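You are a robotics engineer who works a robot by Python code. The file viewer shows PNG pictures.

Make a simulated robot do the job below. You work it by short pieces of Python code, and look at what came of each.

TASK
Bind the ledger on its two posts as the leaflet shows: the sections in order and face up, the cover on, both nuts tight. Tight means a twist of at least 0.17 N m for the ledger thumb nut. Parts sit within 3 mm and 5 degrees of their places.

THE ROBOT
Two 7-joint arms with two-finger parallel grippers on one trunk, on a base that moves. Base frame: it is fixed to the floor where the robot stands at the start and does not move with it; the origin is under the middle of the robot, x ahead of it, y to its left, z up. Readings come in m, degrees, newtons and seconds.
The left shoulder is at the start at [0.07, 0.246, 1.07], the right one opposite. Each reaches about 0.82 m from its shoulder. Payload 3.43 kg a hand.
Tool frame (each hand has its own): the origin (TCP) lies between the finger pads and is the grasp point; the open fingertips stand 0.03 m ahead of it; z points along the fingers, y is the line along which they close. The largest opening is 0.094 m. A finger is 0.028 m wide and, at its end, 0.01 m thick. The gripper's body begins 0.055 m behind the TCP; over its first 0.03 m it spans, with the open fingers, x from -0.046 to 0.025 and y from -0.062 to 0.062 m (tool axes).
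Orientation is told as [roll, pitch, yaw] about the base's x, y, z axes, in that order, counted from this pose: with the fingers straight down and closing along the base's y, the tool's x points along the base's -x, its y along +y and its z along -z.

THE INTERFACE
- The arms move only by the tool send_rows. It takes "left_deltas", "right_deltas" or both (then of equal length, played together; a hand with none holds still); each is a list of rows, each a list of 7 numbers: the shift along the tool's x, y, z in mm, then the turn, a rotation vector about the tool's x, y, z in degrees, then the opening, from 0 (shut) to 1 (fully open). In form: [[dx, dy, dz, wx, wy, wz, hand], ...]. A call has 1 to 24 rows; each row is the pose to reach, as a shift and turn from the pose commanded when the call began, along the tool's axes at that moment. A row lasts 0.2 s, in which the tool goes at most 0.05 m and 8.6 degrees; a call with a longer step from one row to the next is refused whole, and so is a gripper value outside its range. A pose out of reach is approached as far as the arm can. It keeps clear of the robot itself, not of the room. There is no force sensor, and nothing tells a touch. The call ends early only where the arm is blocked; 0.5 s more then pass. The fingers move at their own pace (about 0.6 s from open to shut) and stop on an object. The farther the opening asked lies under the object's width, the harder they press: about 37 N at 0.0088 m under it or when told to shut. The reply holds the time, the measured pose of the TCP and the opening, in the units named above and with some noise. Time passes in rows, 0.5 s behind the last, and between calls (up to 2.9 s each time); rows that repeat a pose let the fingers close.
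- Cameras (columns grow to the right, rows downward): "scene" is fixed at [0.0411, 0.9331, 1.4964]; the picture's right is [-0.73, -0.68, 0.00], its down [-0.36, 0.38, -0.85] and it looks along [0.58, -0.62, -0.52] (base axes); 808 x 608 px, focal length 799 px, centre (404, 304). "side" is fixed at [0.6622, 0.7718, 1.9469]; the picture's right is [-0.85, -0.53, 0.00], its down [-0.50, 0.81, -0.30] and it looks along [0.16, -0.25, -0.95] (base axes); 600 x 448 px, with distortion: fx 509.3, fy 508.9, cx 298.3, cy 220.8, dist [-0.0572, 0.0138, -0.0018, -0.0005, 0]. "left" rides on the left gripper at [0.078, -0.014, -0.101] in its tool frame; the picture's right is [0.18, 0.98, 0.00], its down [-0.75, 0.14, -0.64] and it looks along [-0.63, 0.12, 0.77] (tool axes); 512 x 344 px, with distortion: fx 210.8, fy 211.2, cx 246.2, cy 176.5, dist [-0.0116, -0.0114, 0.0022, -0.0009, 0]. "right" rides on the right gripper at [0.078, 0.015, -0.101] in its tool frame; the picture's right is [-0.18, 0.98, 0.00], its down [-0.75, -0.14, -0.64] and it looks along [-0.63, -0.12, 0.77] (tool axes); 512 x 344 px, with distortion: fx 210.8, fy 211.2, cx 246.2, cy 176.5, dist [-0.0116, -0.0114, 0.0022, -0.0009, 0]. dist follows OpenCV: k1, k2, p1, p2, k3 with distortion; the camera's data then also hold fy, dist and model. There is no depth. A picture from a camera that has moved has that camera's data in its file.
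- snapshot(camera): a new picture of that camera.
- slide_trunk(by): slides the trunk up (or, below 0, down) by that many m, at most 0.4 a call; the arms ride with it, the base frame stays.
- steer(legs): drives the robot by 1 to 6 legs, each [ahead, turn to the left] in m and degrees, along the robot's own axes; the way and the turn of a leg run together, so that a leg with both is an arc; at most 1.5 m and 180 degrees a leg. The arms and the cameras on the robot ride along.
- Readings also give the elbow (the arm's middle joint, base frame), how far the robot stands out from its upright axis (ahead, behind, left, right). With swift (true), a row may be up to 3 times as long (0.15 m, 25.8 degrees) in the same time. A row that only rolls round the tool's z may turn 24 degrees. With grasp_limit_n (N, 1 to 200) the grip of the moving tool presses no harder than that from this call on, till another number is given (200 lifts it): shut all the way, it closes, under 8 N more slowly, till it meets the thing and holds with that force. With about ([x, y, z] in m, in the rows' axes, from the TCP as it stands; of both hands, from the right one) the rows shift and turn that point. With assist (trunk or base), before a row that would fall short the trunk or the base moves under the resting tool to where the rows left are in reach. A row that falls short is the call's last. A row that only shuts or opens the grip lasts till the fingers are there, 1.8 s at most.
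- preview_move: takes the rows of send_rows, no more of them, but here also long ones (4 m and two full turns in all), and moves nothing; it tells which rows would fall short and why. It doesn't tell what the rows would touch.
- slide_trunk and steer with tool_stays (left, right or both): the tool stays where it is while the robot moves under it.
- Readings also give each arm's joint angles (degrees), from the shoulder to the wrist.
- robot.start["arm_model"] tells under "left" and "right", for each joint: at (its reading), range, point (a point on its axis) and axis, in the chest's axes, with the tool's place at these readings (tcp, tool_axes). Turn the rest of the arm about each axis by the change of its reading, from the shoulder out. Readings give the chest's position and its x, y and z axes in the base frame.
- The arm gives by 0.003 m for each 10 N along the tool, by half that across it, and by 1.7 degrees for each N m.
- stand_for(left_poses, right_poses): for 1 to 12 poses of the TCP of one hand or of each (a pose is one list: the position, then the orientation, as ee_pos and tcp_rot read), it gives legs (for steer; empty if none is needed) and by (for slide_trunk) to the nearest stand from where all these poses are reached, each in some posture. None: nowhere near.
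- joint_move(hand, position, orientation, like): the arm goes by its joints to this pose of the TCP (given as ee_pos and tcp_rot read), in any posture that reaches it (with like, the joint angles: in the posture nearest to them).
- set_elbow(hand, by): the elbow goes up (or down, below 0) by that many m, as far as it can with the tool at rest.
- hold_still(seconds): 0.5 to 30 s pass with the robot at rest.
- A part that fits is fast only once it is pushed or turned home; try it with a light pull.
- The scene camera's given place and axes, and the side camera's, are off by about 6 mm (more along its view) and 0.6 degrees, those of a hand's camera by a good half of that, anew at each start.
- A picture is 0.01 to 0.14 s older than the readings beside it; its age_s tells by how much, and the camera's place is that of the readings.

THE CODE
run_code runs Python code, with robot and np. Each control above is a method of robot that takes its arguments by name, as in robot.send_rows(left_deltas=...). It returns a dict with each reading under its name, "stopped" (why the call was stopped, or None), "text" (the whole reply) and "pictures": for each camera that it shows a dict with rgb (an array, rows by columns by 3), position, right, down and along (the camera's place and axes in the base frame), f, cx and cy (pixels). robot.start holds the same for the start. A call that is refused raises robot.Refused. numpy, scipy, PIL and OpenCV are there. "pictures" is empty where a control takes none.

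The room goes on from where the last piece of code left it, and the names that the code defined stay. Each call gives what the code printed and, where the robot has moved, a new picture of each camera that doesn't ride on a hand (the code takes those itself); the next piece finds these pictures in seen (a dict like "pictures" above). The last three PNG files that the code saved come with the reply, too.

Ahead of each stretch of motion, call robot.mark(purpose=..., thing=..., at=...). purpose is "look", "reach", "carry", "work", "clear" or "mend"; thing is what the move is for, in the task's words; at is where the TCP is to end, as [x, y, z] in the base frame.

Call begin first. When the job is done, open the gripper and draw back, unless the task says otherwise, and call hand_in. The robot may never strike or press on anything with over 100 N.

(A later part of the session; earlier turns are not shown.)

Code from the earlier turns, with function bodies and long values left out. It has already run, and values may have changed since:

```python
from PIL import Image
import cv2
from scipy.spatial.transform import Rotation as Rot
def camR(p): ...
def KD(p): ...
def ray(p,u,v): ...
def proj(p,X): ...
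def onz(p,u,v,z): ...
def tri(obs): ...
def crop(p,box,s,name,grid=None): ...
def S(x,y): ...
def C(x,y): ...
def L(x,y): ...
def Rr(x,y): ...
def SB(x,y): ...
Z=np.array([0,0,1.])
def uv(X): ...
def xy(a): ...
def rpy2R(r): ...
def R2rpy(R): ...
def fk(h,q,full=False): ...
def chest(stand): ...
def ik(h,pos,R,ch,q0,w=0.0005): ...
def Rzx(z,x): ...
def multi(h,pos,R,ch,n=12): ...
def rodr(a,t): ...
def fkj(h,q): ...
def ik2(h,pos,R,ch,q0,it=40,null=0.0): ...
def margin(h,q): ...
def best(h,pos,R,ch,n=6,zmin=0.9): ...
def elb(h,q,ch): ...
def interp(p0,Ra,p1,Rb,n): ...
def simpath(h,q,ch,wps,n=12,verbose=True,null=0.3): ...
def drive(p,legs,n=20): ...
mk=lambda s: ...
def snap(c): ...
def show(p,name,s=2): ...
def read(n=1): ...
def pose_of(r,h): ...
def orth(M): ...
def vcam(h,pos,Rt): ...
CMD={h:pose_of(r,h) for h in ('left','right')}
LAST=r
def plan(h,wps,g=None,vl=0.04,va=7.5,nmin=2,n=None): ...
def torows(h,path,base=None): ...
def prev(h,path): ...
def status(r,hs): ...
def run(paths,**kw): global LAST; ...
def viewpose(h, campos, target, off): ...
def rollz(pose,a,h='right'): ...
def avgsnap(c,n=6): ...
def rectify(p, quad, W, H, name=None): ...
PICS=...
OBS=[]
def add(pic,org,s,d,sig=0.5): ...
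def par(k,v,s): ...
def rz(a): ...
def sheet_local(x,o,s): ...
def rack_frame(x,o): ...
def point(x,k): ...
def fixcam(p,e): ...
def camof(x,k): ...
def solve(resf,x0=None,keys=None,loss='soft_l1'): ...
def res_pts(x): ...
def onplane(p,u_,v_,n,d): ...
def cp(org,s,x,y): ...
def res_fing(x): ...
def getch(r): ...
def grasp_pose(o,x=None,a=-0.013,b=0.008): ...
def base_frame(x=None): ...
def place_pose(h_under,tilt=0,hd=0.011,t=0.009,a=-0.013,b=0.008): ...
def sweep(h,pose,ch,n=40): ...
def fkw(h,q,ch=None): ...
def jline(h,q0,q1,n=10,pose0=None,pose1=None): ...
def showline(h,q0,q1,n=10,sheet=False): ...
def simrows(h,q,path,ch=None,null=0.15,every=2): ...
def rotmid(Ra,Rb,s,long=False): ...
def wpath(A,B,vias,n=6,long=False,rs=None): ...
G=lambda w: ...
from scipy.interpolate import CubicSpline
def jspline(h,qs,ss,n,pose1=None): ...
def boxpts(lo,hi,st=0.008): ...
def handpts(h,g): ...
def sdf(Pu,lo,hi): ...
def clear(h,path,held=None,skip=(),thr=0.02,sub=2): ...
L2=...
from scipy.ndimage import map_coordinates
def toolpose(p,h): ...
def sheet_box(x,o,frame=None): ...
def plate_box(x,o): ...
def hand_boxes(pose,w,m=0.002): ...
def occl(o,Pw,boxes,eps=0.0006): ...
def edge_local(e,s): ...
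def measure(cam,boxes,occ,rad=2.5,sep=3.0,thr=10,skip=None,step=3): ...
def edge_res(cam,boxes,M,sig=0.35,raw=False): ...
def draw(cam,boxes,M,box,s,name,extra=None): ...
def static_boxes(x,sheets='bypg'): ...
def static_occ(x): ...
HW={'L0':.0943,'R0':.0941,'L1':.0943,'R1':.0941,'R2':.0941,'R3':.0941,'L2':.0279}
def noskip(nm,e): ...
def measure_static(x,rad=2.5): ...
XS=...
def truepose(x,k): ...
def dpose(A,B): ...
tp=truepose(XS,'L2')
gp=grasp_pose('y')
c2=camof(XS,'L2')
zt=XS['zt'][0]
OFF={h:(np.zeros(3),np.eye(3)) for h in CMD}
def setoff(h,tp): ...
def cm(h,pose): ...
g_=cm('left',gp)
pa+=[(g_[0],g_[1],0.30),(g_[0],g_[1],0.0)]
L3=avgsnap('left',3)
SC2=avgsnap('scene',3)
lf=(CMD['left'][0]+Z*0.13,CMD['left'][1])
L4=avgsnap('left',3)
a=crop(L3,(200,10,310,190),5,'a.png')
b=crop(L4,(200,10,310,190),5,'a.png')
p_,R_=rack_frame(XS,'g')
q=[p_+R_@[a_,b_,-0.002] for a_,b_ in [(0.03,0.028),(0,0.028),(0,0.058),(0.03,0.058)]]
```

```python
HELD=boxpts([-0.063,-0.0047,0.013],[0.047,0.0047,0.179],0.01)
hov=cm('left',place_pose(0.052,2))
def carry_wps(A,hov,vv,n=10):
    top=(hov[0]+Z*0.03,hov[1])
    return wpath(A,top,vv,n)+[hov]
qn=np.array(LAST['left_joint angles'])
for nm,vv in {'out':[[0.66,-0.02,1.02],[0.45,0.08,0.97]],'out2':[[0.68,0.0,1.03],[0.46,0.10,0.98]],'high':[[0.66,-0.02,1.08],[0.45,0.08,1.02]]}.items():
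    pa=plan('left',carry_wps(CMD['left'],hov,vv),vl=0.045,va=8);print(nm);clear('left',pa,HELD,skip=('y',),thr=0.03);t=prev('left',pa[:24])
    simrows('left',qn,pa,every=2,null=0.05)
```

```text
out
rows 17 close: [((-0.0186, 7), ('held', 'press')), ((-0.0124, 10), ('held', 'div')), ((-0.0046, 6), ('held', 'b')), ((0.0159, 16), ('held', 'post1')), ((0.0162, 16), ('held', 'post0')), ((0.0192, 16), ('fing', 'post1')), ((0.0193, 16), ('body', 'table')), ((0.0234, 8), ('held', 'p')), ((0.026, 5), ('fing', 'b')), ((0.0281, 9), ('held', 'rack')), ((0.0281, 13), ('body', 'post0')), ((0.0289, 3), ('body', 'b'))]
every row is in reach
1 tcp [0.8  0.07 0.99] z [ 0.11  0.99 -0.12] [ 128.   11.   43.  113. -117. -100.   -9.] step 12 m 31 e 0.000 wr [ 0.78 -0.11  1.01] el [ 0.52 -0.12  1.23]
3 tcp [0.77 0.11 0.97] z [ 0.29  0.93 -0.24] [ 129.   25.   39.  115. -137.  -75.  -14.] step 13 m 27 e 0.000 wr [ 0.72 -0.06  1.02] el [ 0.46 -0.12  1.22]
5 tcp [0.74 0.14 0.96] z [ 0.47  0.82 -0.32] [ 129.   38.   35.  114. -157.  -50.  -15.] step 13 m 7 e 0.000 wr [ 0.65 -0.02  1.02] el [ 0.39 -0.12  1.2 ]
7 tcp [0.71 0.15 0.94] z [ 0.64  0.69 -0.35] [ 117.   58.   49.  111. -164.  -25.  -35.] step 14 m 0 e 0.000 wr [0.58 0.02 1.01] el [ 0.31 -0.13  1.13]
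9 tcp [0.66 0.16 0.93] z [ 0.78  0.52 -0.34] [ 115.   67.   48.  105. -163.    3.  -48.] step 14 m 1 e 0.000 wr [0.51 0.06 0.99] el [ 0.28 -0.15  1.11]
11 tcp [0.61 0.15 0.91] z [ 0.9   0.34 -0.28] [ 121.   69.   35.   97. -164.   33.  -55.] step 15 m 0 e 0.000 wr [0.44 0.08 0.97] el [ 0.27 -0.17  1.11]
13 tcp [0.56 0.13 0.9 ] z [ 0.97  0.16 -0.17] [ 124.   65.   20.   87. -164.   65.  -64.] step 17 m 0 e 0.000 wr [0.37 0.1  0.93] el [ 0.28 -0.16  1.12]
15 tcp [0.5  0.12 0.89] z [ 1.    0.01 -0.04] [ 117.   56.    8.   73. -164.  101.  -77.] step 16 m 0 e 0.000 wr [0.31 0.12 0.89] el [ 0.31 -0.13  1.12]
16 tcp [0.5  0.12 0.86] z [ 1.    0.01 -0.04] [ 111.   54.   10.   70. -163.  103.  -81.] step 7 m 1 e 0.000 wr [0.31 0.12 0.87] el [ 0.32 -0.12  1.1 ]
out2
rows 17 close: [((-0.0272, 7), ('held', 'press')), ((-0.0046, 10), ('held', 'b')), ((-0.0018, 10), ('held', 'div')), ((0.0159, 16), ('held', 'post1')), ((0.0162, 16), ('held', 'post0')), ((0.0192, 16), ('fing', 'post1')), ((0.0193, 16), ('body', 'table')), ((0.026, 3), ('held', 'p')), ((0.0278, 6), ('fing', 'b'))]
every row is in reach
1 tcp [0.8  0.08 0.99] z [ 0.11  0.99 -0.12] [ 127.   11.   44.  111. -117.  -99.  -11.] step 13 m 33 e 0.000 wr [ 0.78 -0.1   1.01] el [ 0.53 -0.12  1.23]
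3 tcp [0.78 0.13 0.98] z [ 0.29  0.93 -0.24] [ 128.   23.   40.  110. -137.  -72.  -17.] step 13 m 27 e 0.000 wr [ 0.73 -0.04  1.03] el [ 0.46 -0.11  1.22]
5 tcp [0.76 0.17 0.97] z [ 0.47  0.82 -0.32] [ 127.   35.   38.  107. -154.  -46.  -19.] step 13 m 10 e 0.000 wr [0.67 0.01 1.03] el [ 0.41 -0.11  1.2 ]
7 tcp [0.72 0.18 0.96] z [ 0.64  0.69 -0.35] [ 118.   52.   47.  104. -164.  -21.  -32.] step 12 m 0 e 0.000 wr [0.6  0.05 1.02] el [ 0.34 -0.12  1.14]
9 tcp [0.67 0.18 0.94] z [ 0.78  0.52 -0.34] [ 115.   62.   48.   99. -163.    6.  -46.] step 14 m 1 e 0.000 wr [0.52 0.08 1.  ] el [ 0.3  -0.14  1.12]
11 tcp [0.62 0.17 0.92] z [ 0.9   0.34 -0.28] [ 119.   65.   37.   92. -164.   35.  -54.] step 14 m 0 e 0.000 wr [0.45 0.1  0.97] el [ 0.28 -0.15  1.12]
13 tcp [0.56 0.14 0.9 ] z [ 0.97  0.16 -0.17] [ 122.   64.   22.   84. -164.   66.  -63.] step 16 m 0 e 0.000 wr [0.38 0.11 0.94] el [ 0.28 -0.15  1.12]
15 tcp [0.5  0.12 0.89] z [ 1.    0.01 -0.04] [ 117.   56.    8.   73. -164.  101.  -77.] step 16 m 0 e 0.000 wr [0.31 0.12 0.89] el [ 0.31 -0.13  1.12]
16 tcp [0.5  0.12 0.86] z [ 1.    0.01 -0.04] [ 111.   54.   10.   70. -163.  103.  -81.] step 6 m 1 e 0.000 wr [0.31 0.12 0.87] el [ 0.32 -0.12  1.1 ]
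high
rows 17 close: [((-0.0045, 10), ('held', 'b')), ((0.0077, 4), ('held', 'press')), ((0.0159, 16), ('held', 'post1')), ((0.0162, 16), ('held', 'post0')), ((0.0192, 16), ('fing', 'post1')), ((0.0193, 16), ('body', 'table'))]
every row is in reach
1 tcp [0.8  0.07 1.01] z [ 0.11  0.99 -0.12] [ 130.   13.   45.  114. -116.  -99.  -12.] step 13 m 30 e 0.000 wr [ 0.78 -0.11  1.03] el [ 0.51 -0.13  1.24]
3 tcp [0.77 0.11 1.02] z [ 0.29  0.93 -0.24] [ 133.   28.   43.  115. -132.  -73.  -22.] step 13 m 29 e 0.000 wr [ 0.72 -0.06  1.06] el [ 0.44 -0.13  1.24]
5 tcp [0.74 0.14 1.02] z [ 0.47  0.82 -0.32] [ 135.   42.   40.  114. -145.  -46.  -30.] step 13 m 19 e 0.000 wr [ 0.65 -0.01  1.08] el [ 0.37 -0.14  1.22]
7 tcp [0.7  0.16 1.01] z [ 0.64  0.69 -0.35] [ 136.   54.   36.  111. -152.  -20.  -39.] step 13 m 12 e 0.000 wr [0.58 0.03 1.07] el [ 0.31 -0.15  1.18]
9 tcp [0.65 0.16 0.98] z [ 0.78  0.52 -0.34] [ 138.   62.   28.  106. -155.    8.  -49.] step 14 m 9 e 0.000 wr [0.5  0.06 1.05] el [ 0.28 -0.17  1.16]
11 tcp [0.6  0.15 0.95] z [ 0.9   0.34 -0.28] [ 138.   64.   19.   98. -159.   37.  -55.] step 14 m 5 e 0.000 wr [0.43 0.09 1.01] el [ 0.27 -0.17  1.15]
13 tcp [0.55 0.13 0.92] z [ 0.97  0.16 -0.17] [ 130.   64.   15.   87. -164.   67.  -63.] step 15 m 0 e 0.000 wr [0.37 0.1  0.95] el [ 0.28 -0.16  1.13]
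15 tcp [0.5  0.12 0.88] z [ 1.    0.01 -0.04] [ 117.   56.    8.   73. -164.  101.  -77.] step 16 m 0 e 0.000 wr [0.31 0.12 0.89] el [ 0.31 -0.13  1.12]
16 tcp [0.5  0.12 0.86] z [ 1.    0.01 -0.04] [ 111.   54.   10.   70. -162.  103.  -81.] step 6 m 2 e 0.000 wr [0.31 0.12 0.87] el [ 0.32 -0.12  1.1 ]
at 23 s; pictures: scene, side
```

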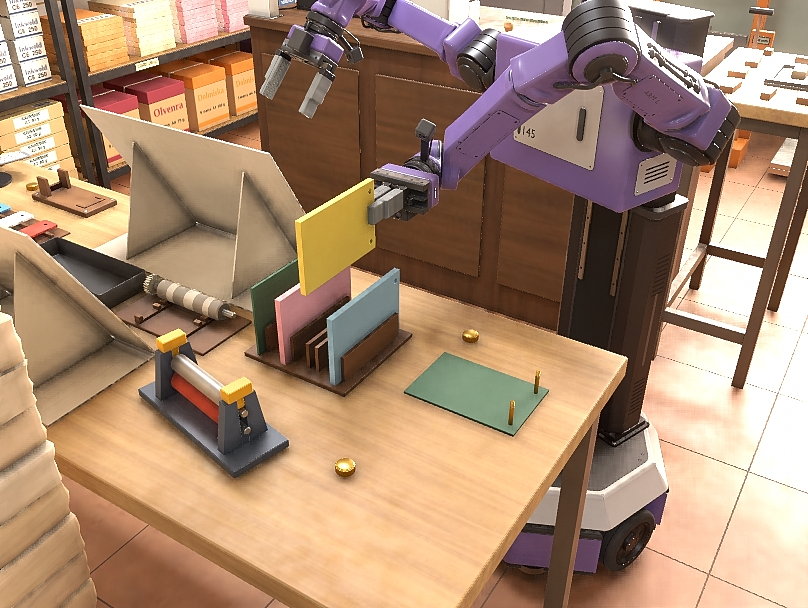

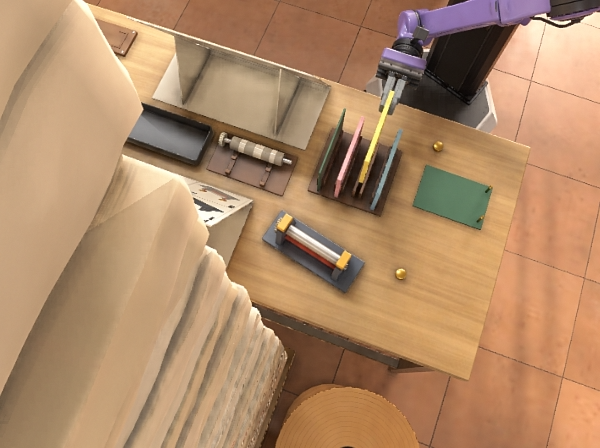

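```python
def wpath2(A,B,vias,n=10,up=0,rs=None):
    W=np.array([A[0]-A[1][:,2]*0.19]+[xy(v) for v in vias]+[B[0]-B[1][:,2]*0.19])
    s=np.r_[0,np.cumsum(np.linalg.norm(np.diff(W,axis=0),axis=1))];s/=s[-1]
    c=CubicSpline(s,W,bc_type='natural');out=[]
    for t in np.linspace(0,1,n+1)[1:]:
        tt=rs(t) if rs else t
        R=rotmid(A[1],B[1],tt);ax=np.cross(R[:,2],Z);ax/=np.linalg.norm(ax)
        R=rodr(ax,np.radians(up)*4*tt*(1-tt))@R;out.append((c(t)+R[:,2]*0.19,R))
    return out
def carry_wps(A,hov,vv,up=0,n=10):
    top=(hov[0]+Z*0.035,hov[1]);return wpath2(A,top,vv,n,up)+[hov]
for nm,vv,up in [('A',[[0.66,-0.03,1.10],[0.44,0.07,1.06]],6),('B',[[0.66,-0.03,1.08],[0.44,0.07,1.04]],12),('C',[[0.65,-0.02,1.13],[0.43,0.08,1.09]],0)]:
    pa=plan('left',carry_wps(CMD['left'],hov,vv,up),vl=0.045,va=8);print(nm);clear('left',pa,HELD,skip=('y',),thr=0.04);t=prev('left',pa[:24])
    simrows('left',qn,pa,every=2,null=0.05)
```

```text
A
rows 17 close: [((0.0159, 16), ('held', 'post1')), ((0.0162, 16), ('held', 'post0')), ((0.0192, 16), ('fing', 'post1')), ((0.0193, 16), ('body', 'table')), ((0.0224, 12), ('held', 'b')), ((0.0314, 16), ('fing', 'post0'))]
every row is in reach
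1 tcp [0.8  0.08 1.02] z [ 0.12  0.99 -0.09] [ 131.   14.   45.  115. -117.  -99.  -12.] step 13 m 29 e 0.000 wr [ 0.77 -0.11  1.04] el [ 0.51 -0.13  1.24]
3 tcp [0.77 0.12 1.05] z [ 0.31  0.93 -0.18] [ 136.   30.   42.  117. -135.  -72.  -21.] step 14 m 27 e 0.000 wr [ 0.71 -0.06  1.08] el [ 0.42 -0.14  1.24]
5 tcp [0.73 0.14 1.06] z [ 0.5   0.84 -0.23] [ 139.   45.   39.  116. -149.  -45.  -28.] step 13 m 15 e 0.000 wr [ 0.64 -0.02  1.1 ] el [ 0.35 -0.15  1.22]
7 tcp [0.69 0.15 1.06] z [ 0.66  0.7  -0.25] [ 141.   59.   36.  113. -156.  -18.  -37.] step 14 m 8 e 0.000 wr [0.56 0.02 1.1 ] el [ 0.29 -0.17  1.18]
9 tcp [0.64 0.16 1.04] z [ 0.81  0.54 -0.25] [ 148.   65.   24.  108. -156.   11.  -48.] step 15 m 8 e 0.000 wr [0.48 0.05 1.08] el [ 0.27 -0.19  1.17]
11 tcp [0.59 0.15 1.  ] z [ 0.91  0.36 -0.2 ] [ 149.   67.   13.  100. -161.   39.  -53.] step 14 m 3 e 0.000 wr [0.41 0.08 1.04] el [ 0.26 -0.19  1.16]
13 tcp [0.54 0.13 0.95] z [ 0.98  0.17 -0.13] [ 138.   65.   10.   89. -164.   68.  -62.] step 15 m 0 e 0.000 wr [0.36 0.1  0.97] el [ 0.27 -0.17  1.14]
15 tcp [0.5  0.12 0.88] z [ 1.    0.01 -0.04] [ 117.   56.    8.   73. -164.  101.  -77.] step 14 m 0 e 0.000 wr [0.31 0.12 0.89] el [ 0.31 -0.13  1.12]
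16 tcp [0.5  0.12 0.86] z [ 1.    0.01 -0.04] [ 111.   54.   10.   70. -163.  103.  -81.] step 6 m 1 e 0.000 wr [0.31 0.12 0.87] el [ 0.32 -0.12  1.1 ]
B
rows 18 close: [((0.0159, 17), ('held', 'post1')), ((0.0162, 17), ('held', 'post0')), ((0.0192, 17), ('fing', 'post1')), ((0.0193, 17), ('body', 'table')), ((0.0282, 13), ('held', 'b')), ((0.0314, 17), ('fing', 'post0'))]
every row is in reach
1 tcp [0.8  0.08 1.02] z [ 0.13  0.99 -0.05] [ 131.   13.   44.  114. -118. -100.  -10.] step 13 m 30 e 0.000 wr [ 0.77 -0.11  1.03] el [ 0.51 -0.13  1.24]
3 tcp [0.77 0.12 1.05] z [ 0.31  0.95 -0.1 ] [ 136.   28.   40.  117. -139.  -76.  -14.] step 12 m 25 e 0.000 wr [ 0.71 -0.06  1.06] el [ 0.44 -0.13  1.24]
5 tcp [0.74 0.14 1.06] z [ 0.49  0.86 -0.13] [ 138.   41.   37.  116. -158.  -52.  -15.] step 12 m 6 e 0.000 wr [ 0.65 -0.02  1.08] el [ 0.37 -0.14  1.23]
7 tcp [0.7  0.15 1.06] z [ 0.65  0.75 -0.15] [ 125.   63.   53.  115. -164.  -28.  -34.] step 13 m 0 e 0.001 wr [0.58 0.01 1.08] el [ 0.29 -0.15  1.14]
9 tcp [0.66 0.16 1.04] z [ 0.78  0.6  -0.15] [ 125.   72.   51.  110. -162.   -2.  -46.] step 13 m 2 e 0.000 wr [0.51 0.04 1.07] el [ 0.26 -0.18  1.12]
11 tcp [0.62 0.15 1.02] z [ 0.89  0.44 -0.14] [ 136.   74.   33.  104. -164.   25.  -50.] step 14 m 0 e 0.000 wr [0.45 0.07 1.04] el [ 0.25 -0.19  1.12]
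13 tcp [0.57 0.14 0.98] z [ 0.96  0.26 -0.1 ] [ 139.   71.   18.   95. -164.   54.  -58.] step 15 m 0 e 0.000 wr [0.39 0.09 1.  ] el [ 0.25 -0.19  1.13]
15 tcp [0.52 0.12 0.92] z [ 1.    0.07 -0.06] [ 128.   61.    8.   81. -164.   88.  -70.] step 19 m 0 e 0.000 wr [0.33 0.11 0.93] el [ 0.29 -0.15  1.13]
17 tcp [0.5  0.12 0.86] z [ 1.    0.01 -0.04] [ 111.   54.   10.   70. -163.  103.  -81.] step 6 m 1 e 0.000 wr [0.31 0.12 0.87] el [ 0.32 -0.12  1.1 ]
C
rows 17 close: [((0.0159, 16), ('held', 'post1')), ((0.0162, 16), ('held', 'post0')), ((0.0192, 16), ('fing', 'post1')), ((0.0193, 16), ('body', 'table')), ((0.0314, 11), ('held', 'b')), ((0.0314, 16), ('fing', 'post0')), ((0.0397, 2), ('held', 'press'))]
every row is in reach
1 tcp [0.8  0.07 1.02] z [ 0.11  0.99 -0.12] [ 131.   14.   46.  114. -115.  -99.  -14.] step 13 m 30 e 0.000 wr [ 0.78 -0.11  1.05] el [ 0.51 -0.13  1.24]
3 tcp [0.77 0.11 1.05] z [ 0.29  0.93 -0.24] [ 136.   30.   45.  116. -128.  -71.  -28.] step 14 m 28 e 0.000 wr [ 0.72 -0.06  1.1 ] el [ 0.42 -0.14  1.24]
5 tcp [0.73 0.14 1.07] z [ 0.47  0.82 -0.32] [ 140.   45.   42.  114. -133.  -44.  -42.] step 14 m 30 e 0.000 wr [ 0.64 -0.02  1.13] el [ 0.35 -0.15  1.22]
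7 tcp [0.68 0.16 1.07] z [ 0.64  0.68 -0.35] [ 150.   54.   29.  111. -123.  -14.  -65.] step 16 m 20 e 0.000 wr [0.56 0.03 1.14] el [ 0.3  -0.18  1.22]
9 tcp [0.62 0.16 1.05] z [ 0.79  0.51 -0.34] [ 160.   41.   -0.  104. -125.   30.  -70.] step 20 m 10 e 0.000 wr [0.47 0.07 1.11] el [ 0.34 -0.2   1.27]
11 tcp [0.57 0.15 1.01] z [ 0.9   0.33 -0.27] [ 153.   45.   -6.   96. -140.   56.  -69.] step 12 m 17 e 0.000 wr [0.4  0.09 1.06] el [ 0.32 -0.18  1.24]
13 tcp [0.53 0.14 0.95] z [ 0.97  0.15 -0.16] [ 139.   52.   -4.   87. -152.   80.  -72.] step 12 m 12 e 0.000 wr [0.35 0.11 0.98] el [ 0.31 -0.16  1.19]
15 tcp [0.5  0.12 0.88] z [ 1.    0.01 -0.04] [ 117.   54.    5.   73. -162.  103.  -79.] step 13 m 2 e 0.000 wr [0.31 0.12 0.89] el [ 0.32 -0.13  1.12]
16 tcp [0.5  0.12 0.86] z [ 1.    0.01 -0.04] [ 111.   52.    7.   70. -161.  105.  -82.] step 6 m 3 e 0.000 wr [0.31 0.12 0.87] el [ 0.32 -0.12  1.11]
at 23 s; pictures: scene, side
```

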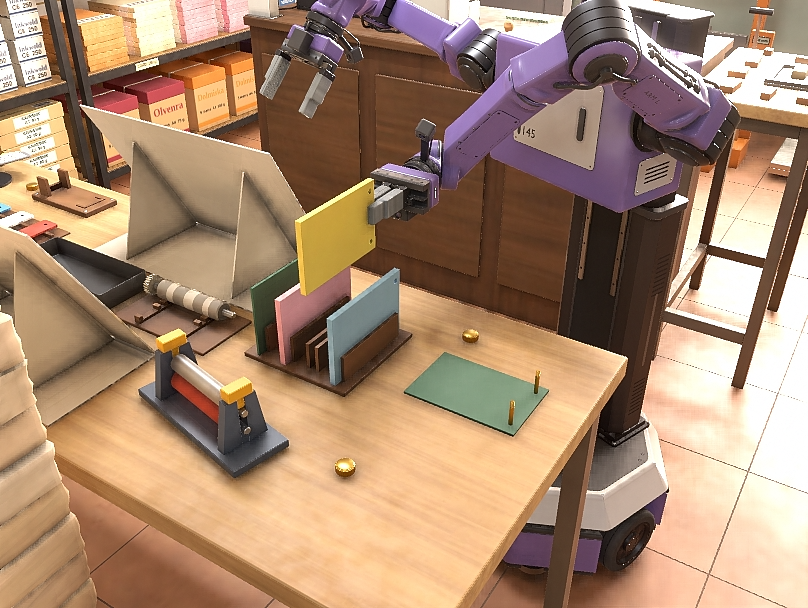

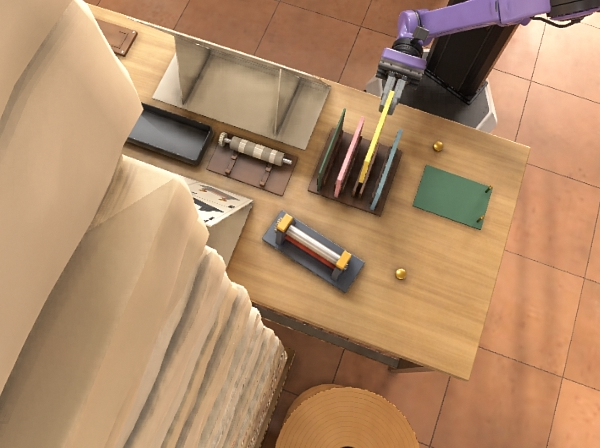

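```python
VV=[[0.65,-0.02,1.12],[0.43,0.08,1.08]]
pa=plan('left',carry_wps(CMD['left'],hov,VV,3),vl=0.042,va=7.5);clear('left',pa,HELD,skip=('y',),thr=0.035);t=prev('left',pa)
if 'every row' in t['text']:
    run({'left':pa})
    L5=avgsnap('left',4);SC4=avgsnap('scene',4);SD4=avgsnap('side',4);show(L5,'a.png',2.5);crop(SC4,(390,310,660,470),5,'b.png');crop(SD4,(400,150,560,270),6,'c.png')
```

```text
rows 18 close: [((0.0159, 17), ('held', 'post1')), ((0.0162, 17), ('held', 'post0')), ((0.0192, 17), ('fing', 'post1')), ((0.0193, 17), ('body', 'table')), ((0.0314, 17), ('fing', 'post0')), ((0.0333, 12), ('held', 'b'))]
every row is in reach
left uv [0.5021 0.1177 0.8585] err mm [-0.9  0.3 -2. ] rot err [0.3  0.16 0.2 ] w 0.0084 q [111.8, 46.5, -0.9, 70.4, -155.2, 110.4, -88.4] elbow [ 0.35 -0.11  1.11]
t 27.6 stopped None chest [ 0.6855 -0.5124  1.0689] ["left joints allow a turn about the tool's z of: [90.0, -300.0]"]
at 28 s; pictures: scene, side, a.png, b.png, c.png
```

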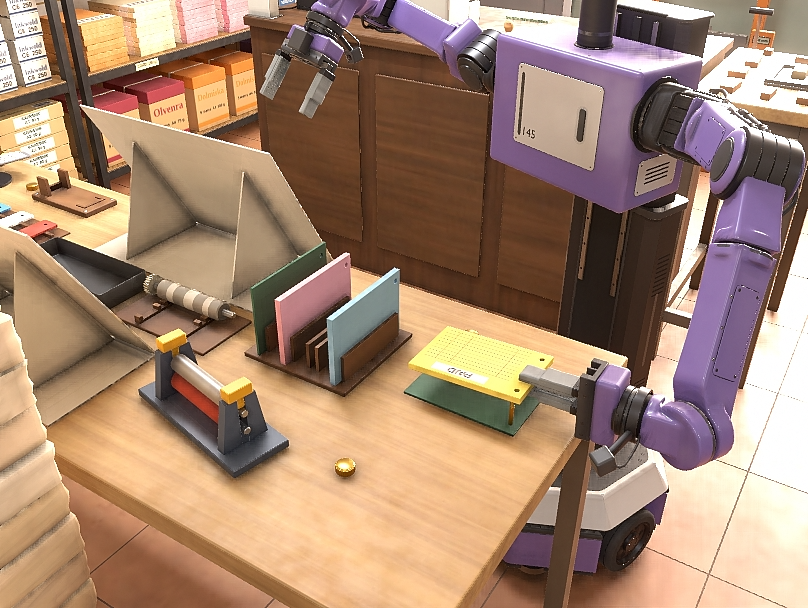

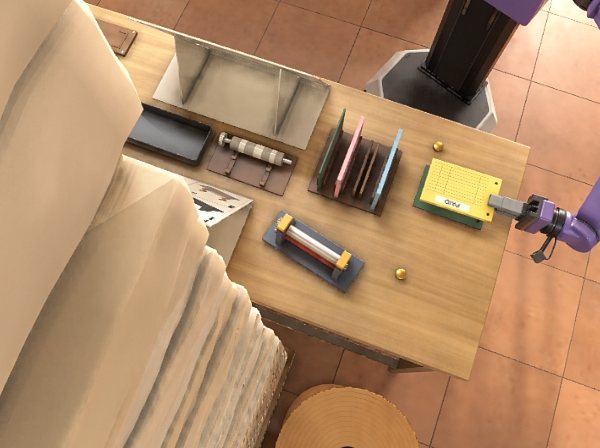

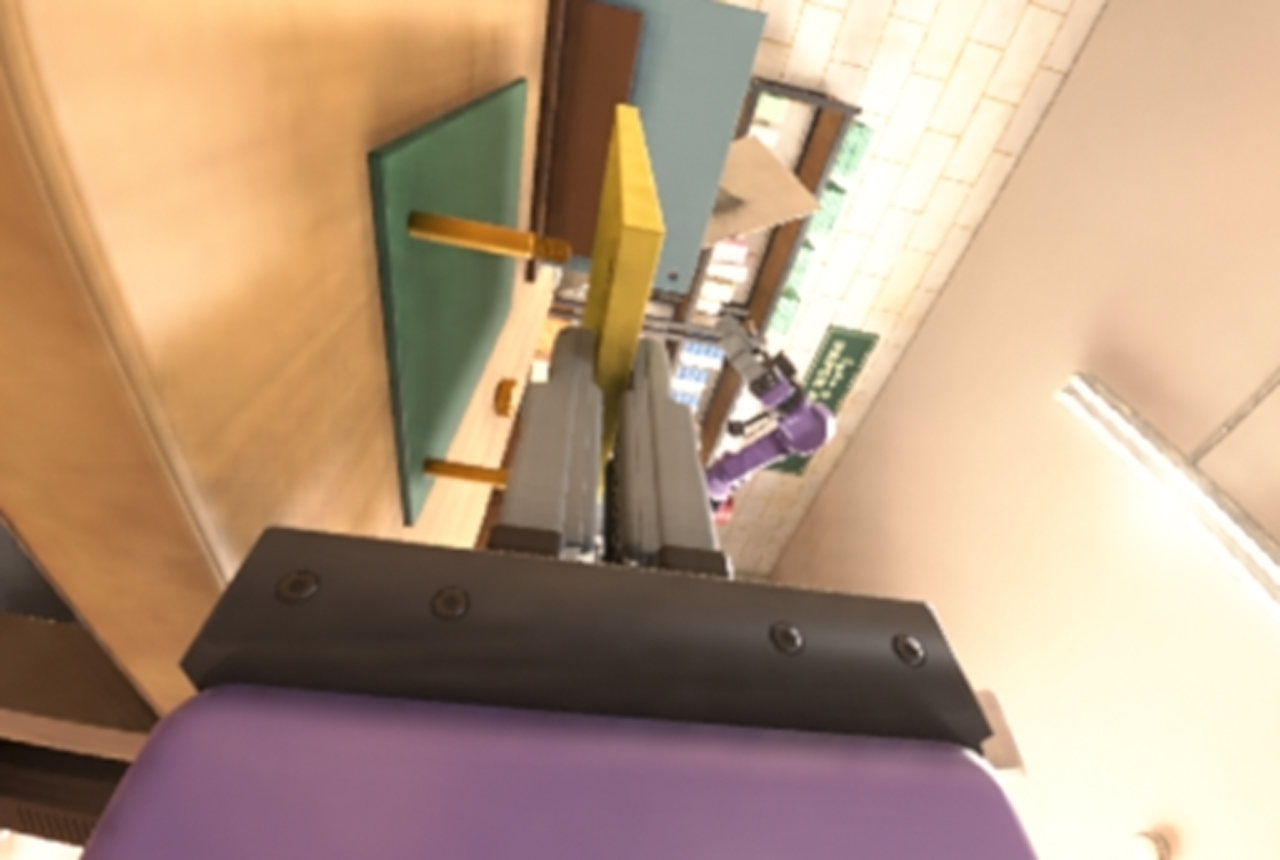

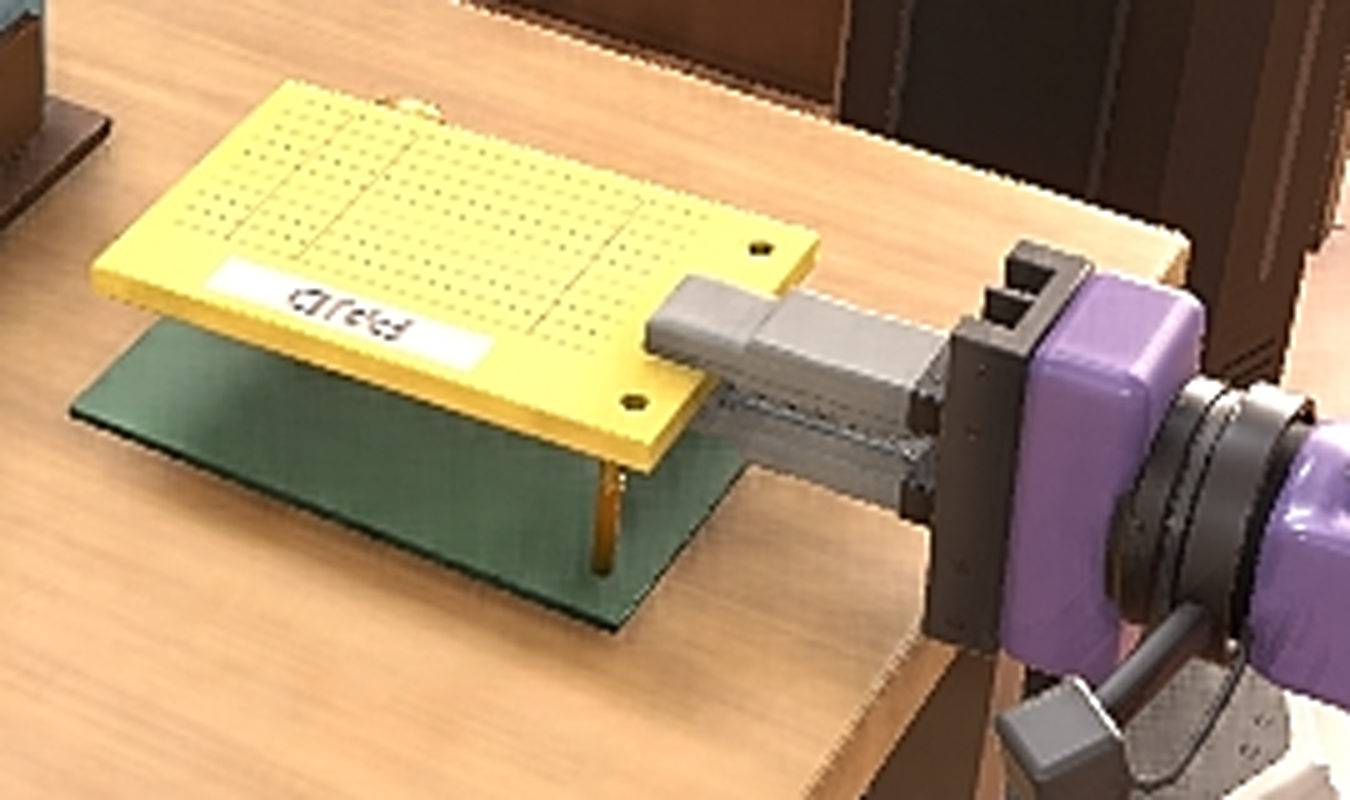

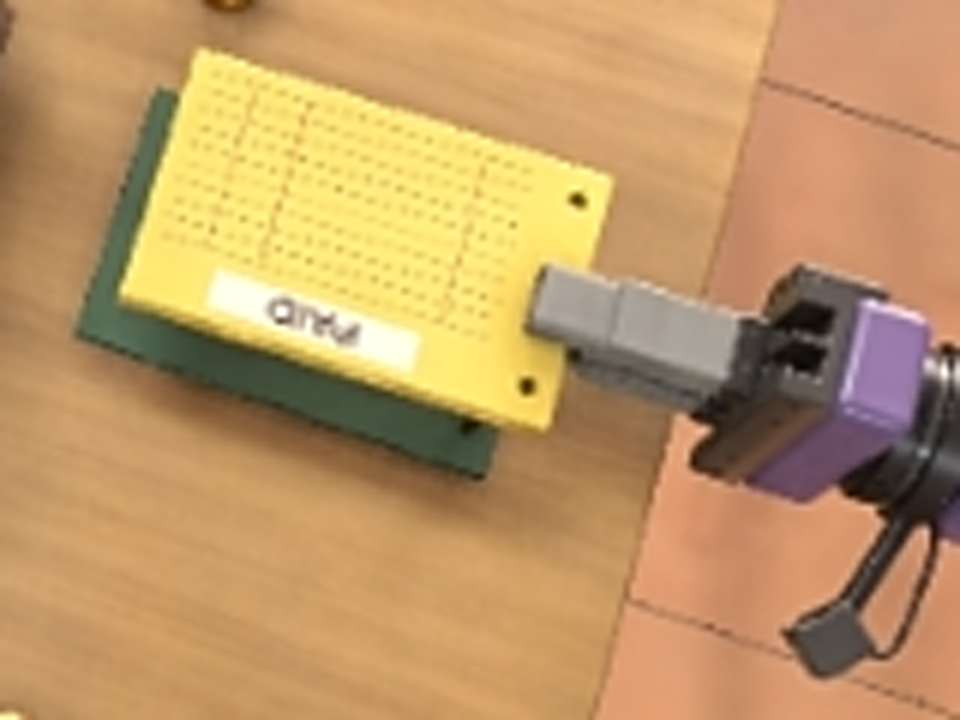

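```python
crop(L5,(140,50,275,220),7,'a.png',10);crop(L5,(195,82,240,115),24,'b.png',5);crop(SC4,(500,345,565,440),11,'c.png',5);
```

```text
at 28 s; pictures: a.png, b.png, c.png
```

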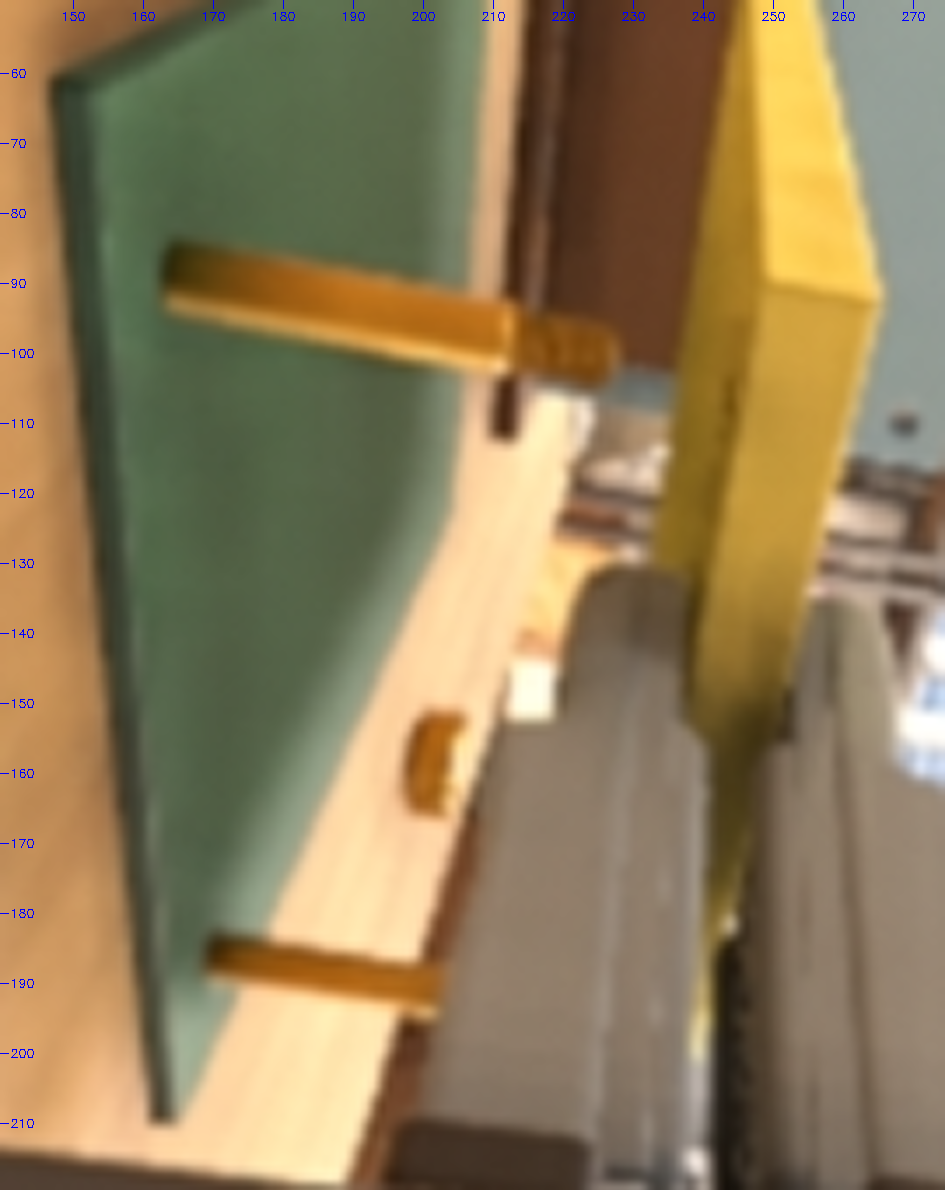

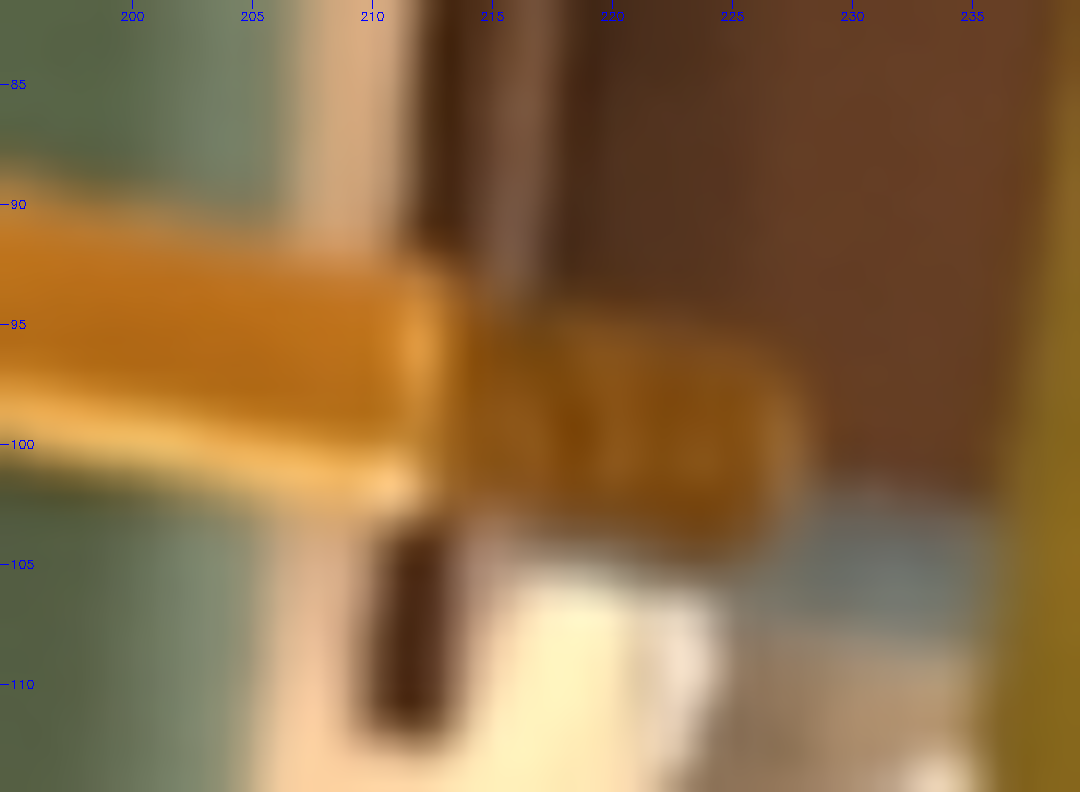

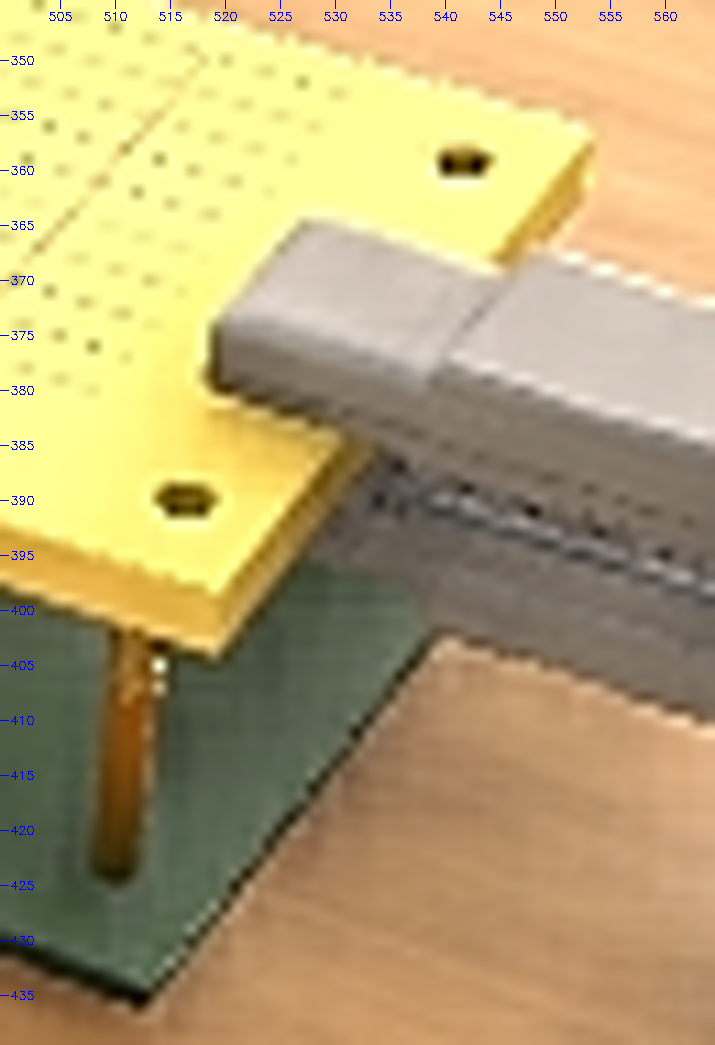

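```python
def post_pt(x,i,h): return point(x,'P:%db'%i)+np.multiply.outer(h,Z)
def measure_posts(cam,x,occ,hs=np.arange(0.005,0.029,0.002),rad=1.6,r=0.003):
    img=cam['rgb'].astype(float);o=np.array(cam['position']);out=[];H,W=img.shape[:2]
    for i in (0,1):
        Pw=post_pt(x,i,hs);sd_=np.cross(Z,Pw[0]-o);sd_/=np.linalg.norm(sd_)
        if (Pw[0]-o)@cam['along']<0.5*np.linalg.norm(Pw[0]-o): continue
        vis=~occl(o,Pw+sd_*0.005,occ)&~occl(o,Pw-sd_*0.005,occ)
        px=proj(cam,Pw);tg=px[-1]-px[0];tg/=np.linalg.norm(tg);n=np.array([-tg[1],tg[0]])
        rp=np.abs((proj(cam,Pw+sd_*r)-px)@n);rec=[]
        for k in np.where(vis)[0]:
            if not(8<px[k,0]<W-8 and 8<px[k,1]<H-8) or rp[k]<1.6: continue
            ds=[]
            for s in (-1,1):
                offs=s*rp[k]+np.arange(-rad-0.5,rad+0.51,0.25);q=px[k]+offs[:,None,None]*n+np.array([-.7,0,.7])[None,:,None]*tg
                pr=np.stack([map_coordinates(img[...,c_],[q[...,1],q[...,0]],order=1).mean(1) for c_ in range(3)],1)
                pr=np.c_[np.log((pr[:,0]+8)/(pr[:,1]+8))]*100   # red/green ratio: brass against green
                g=np.linalg.norm(pr[4:]-pr[:-4],axis=1);oo=offs[2:-2];j=np.argmax(g)
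                if g[j]<10: break
                w=np.clip(g-0.5*g[j],0,None);ds.append((w*oo).sum()/w.sum())
            if len(ds)==2 and abs(ds[1]-ds[0]-2*rp[k])<1.5: rec.append((hs[k],px[k]+n*(ds[0]+ds[1])/2,(ds[1]-ds[0])/rp[k]*r))
        if len(rec)>=2: out.append((i,np.array([a[0] for a in rec]),np.array([a[1] for a in rec]),n,np.mean([a[2] for a in rec])))
    return out
def post_res(cam,x,M,sig=0.25):
    return np.concatenate([np.zeros(0)]+[((proj(cam,post_pt(x,i,hs))-ob)@n)/sig/np.sqrt(1+len(hs)/2) for i,hs,ob,n,_ in M])
def held_frame(tp,e,a=0.013,b=-0.008):
    p,R=tp;Rs=R@np.array([[0,1,0],[0,0,1],[1,0,0]])  # columns a,b,c
    o=p+Rs@[a,b,0];return o+Rs@e[:3],Rs@cv2.Rodrigues(np.array(e[3:],float))[0]
def hole_px(cam,pred,r=3.5):
    g=cam['rgb'].astype(float).mean(2);q=np.array(pred,float)
    for it in range(4):
        x0,y0=int(round(q[0])),int(round(q[1]));R_=int(r+4)
        w=g[y0-R_:y0+R_+1,x0-R_:x0+R_+1];yy,xx=np.mgrid[y0-R_:y0+R_+1,x0-R_:x0+R_+1];d=np.hypot(xx-q[0],yy-q[1])
        bg=np.median(w[(d>r+0.5)&(d<r+2.5)]);lo=w[d<r+1].min();m=np.clip((bg-w)/(0.7*(bg-lo))-0.1,0,1)*(d<r+(1.5 if it==0 else 0.5))
        q=np.array([(m*xx).sum(),(m*yy).sum()])/m.sum()
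    return q
def holes_w(x,o,fr,side=1):
    return np.array([fr[0]+fr[1]@sheet_local(x,o,'h%d%s'%(i,'+' if side>0 else '-')) for i in (0,1)])
PICS['L5']=(L5,'left');par('pic_L5',np.zeros(6),[.001]*3+[.0015]*3);XS['pic_L5']=np.zeros(6)
par('H',np.zeros(6),[.003,.003,.0005,.01,.02,.02]);XS['H']=np.zeros(6)
OBS.append(('L5','P:1t',227.6,100.3,0.4))
def cam_with(x,p,c): return fixcam(p,x['cam_'+c])
def now_boxes(x):
    B=static_boxes(x,'bpg');fr=held_frame(truepose(x,'L5'),x['H']);B['H']=sheet_box(x,'y',fr);return B,fr
now_cams=lambda x:{'sc':cam_with(x,SC4,'scene'),'sd':cam_with(x,SD4,'side'),'L':camof(x,'L5')}
for it,rad in enumerate((4,2,1.5)):
    MS=measure_static(XS,1.5);B,fr=now_boxes(XS);C_=now_cams(XS);hb=hand_boxes(truepose(XS,'L5'),0.0084,0.002);so=static_occ(XS)
    MN={k:measure(c,{n:B[n] for n in (('H','B','b') if k=='L' else ('H',))},so+hb+([] if k=='L' else [B['B']]),rad=rad if k=='L' else min(rad,2.5),sep=3.0 if k=='L' else 2.2) for k,c in C_.items()}
    MP={k:measure_posts(camof(XS,k),XS,[] if k=='sc' else hand_boxes(toolpose(PICS[k][0],PICS[k][1]),HW.get(k,0.0084),0.002),rad=1.6 if k!='L5' else max(rad,1.6)) for k in ('sc','L0','R1','L5')}
    HO={k:np.array([hole_px(C_[k],q,3.5 if k=='sc' else 2.2) for q in proj(C_[k],holes_w(XS,'y',fr))]) for k in ('sc','sd')}
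    def res_now(x):
        B,fr=now_boxes(x);C_=now_cams(x);s=0.35 if it else 1.5
        return np.concatenate([edge_res(C_[k],B,MN[k],s) for k in MN]+[post_res(camof(x,k),x,MP[k]) for k in MP]+[((proj(C_[k],holes_w(x,'y',fr))-HO[k])/0.2).ravel() for k in HO])
    def res_st(x):
        B=static_boxes(x);return np.concatenate([res_pts(x)*0.6,res_fing(x)]+[edge_res(camof(x,k),B,MS[k],0.35) for k in MS])
    XS,SD=solve(lambda x:np.r_[res_st(x),res_now(x)],XS,keys=(['H','pic_L5'] if it==0 else None),loss='linear')
for k in XS:
    if not k.startswith('pic') or k=='pic_L5': print(k,XS[k],'+-',SD[k])
B,fr=now_boxes(XS);C_=now_cams(XS)
print('post dia',{k:[round(m[4]*1000,2) for m in MP[k]] for k in MP},'hole res',{k:(proj(C_[k],holes_w(XS,'y',fr))-HO[k]).round(2).tolist() for k in HO})
print('post res',{k:post_res(camof(XS,k),XS,MP[k]).round(1) for k in MP})
tops=np.array([point(XS,'P:%dt'%i) for i in (0,1)]);hb_=holes_w(XS,'y',fr,-1)
print('hole(under)-posttop mm',uv(hb_-tops)*1000,'axes',uv(fr[1].T))
draw(C_['L'],B,MN['L'],(130,0,320,220),5,'a.png',np.vstack([tops,hb_]));draw(C_['sc'],B,MN['sc'],(395,315,570,445),7,'b.png',holes_w(XS,'y',fr));
```

```text
cam_scene [ 0.0042  0.0047 -0.0056  0.0056  0.0083  0.013 ] +- [0.0012 0.0013 0.0016 0.0012 0.0011 0.0011]
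cam_side [-0.0013  0.0018 -0.001   0.0003  0.0005  0.0009] +- [0.0026 0.0034 0.0021 0.0028 0.0023 0.0016]
cam_left [ 0.0032 -0.0027 -0.0024  0.0004  0.      0.0039] +- [0.0003 0.0004 0.0005 0.0012 0.0011 0.0011]
cam_right [-0.0041  0.0002 -0.0011  0.0007 -0.0059  0.0032] +- [0.0003 0.0005 0.0007 0.0017 0.0014 0.0013]
zt [0.7986] +- [0.0005]
B [0.516  0.1115 0.009  0.1696 0.1144 0.0031] +- [0.0005 0.0005 0.0023 0.0004 0.0004 0.0001]
P [0.013  0.0802 0.0387] +- [0.0003 0.0003 0.0004]
r [0.7496 0.1342 0.0101 0.1851 0.1801 0.0056] +- [0.0004 0.0005 0.002  0.0004 0.0005 0.0002]
dimS [0.1658 0.1102 0.0094 0.0108] +- [0.0003 0.0002 0.0001 0.0002]
dimG [0.1697 0.1161 0.004  0.0129] +- [0.0006 0.0006 0.0002 0.0017]
b [ 0.7757  0.0516  0.0129 -0.0001] +- [0.0004 0.0005 0.0015 0.0019]
y [0.8206 0.0522 0.0126 0.0021] +- [0.0004 0.0005 0.0014 0.002 ]
p [ 0.8658  0.0526  0.0132 -0.0001] +- [0.0004 0.0005 0.0015 0.0024]
g [0.9109 0.0509 0.0139 0.0021] +- [0.0004 0.0005 0.0021 0.003 ]
n0 [0.6728 0.0009] +- [0.0009 0.001 ]
n1 [0.6608 0.3389] +- [0.001 0.001]
nh [0.011] +- [0.0014]
tip [0.0137 0.028 ] +- [0.0002 0.0005]
pic_L5 [ 0.0001 -0.0003 -0.0003 -0.0001  0.     -0.0003] +- [0.0005 0.0005 0.0007 0.0013 0.0012 0.0012]
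H [-0.0011  0.0005  0.0005  0.0047  0.0093  0.0046] +- [0.0006 0.0003 0.0002 0.0024 0.0018 0.0023]
post dia {'sc': [np.float64(4.79), np.float64(5.05)], 'L0': [np.float64(4.87), np.float64(5.4)], 'R1': [np.float64(4.89)], 'L5': [np.float64(4.83), np.float64(6.53)]} hole res {'sc': [[0.11, -0.06], [-0.02, -0.15]], 'sd': [[-0.08, 0.09], [0.09, -0.07]]}
post res {'sc': array([-0.2, -0.2, -0.2, -0.3, -0.4, -0.3, -0.2, -0. ,  0.2,  0.3,  0.3,  0.1, -0.1, -0.2, -0.2, -0.2, -0.1,  0. ,  0. , -0.1, -0.1, -0.1, -0.2, -0.2]), 'L0': array([-0.2, -0.1, -0.1, -0.1,  0. ,  0.1,  0.2,  0.2]), 'R1': array([ 0.4,  0.3,  0.2,  0. , -0. ]), 'L5': array([ 0.1,  0.1,  0. ,  0.3,  0.3,  0.3,  0.7, -0.6, -0.3, -0.3,  0. , -0.1,  0. , -0.2,  0.1])}
hole(under)-posttop mm [[-4.013  -0.382  10.3654]
 [-4.6757 -0.392  10.8117]] axes [[ 0.9985  0.0175 -0.0516]
 [-0.0173  0.9998  0.0056]
 [ 0.0517 -0.0047  0.9987]]
at 28 s; pictures: a.png, b.png
```

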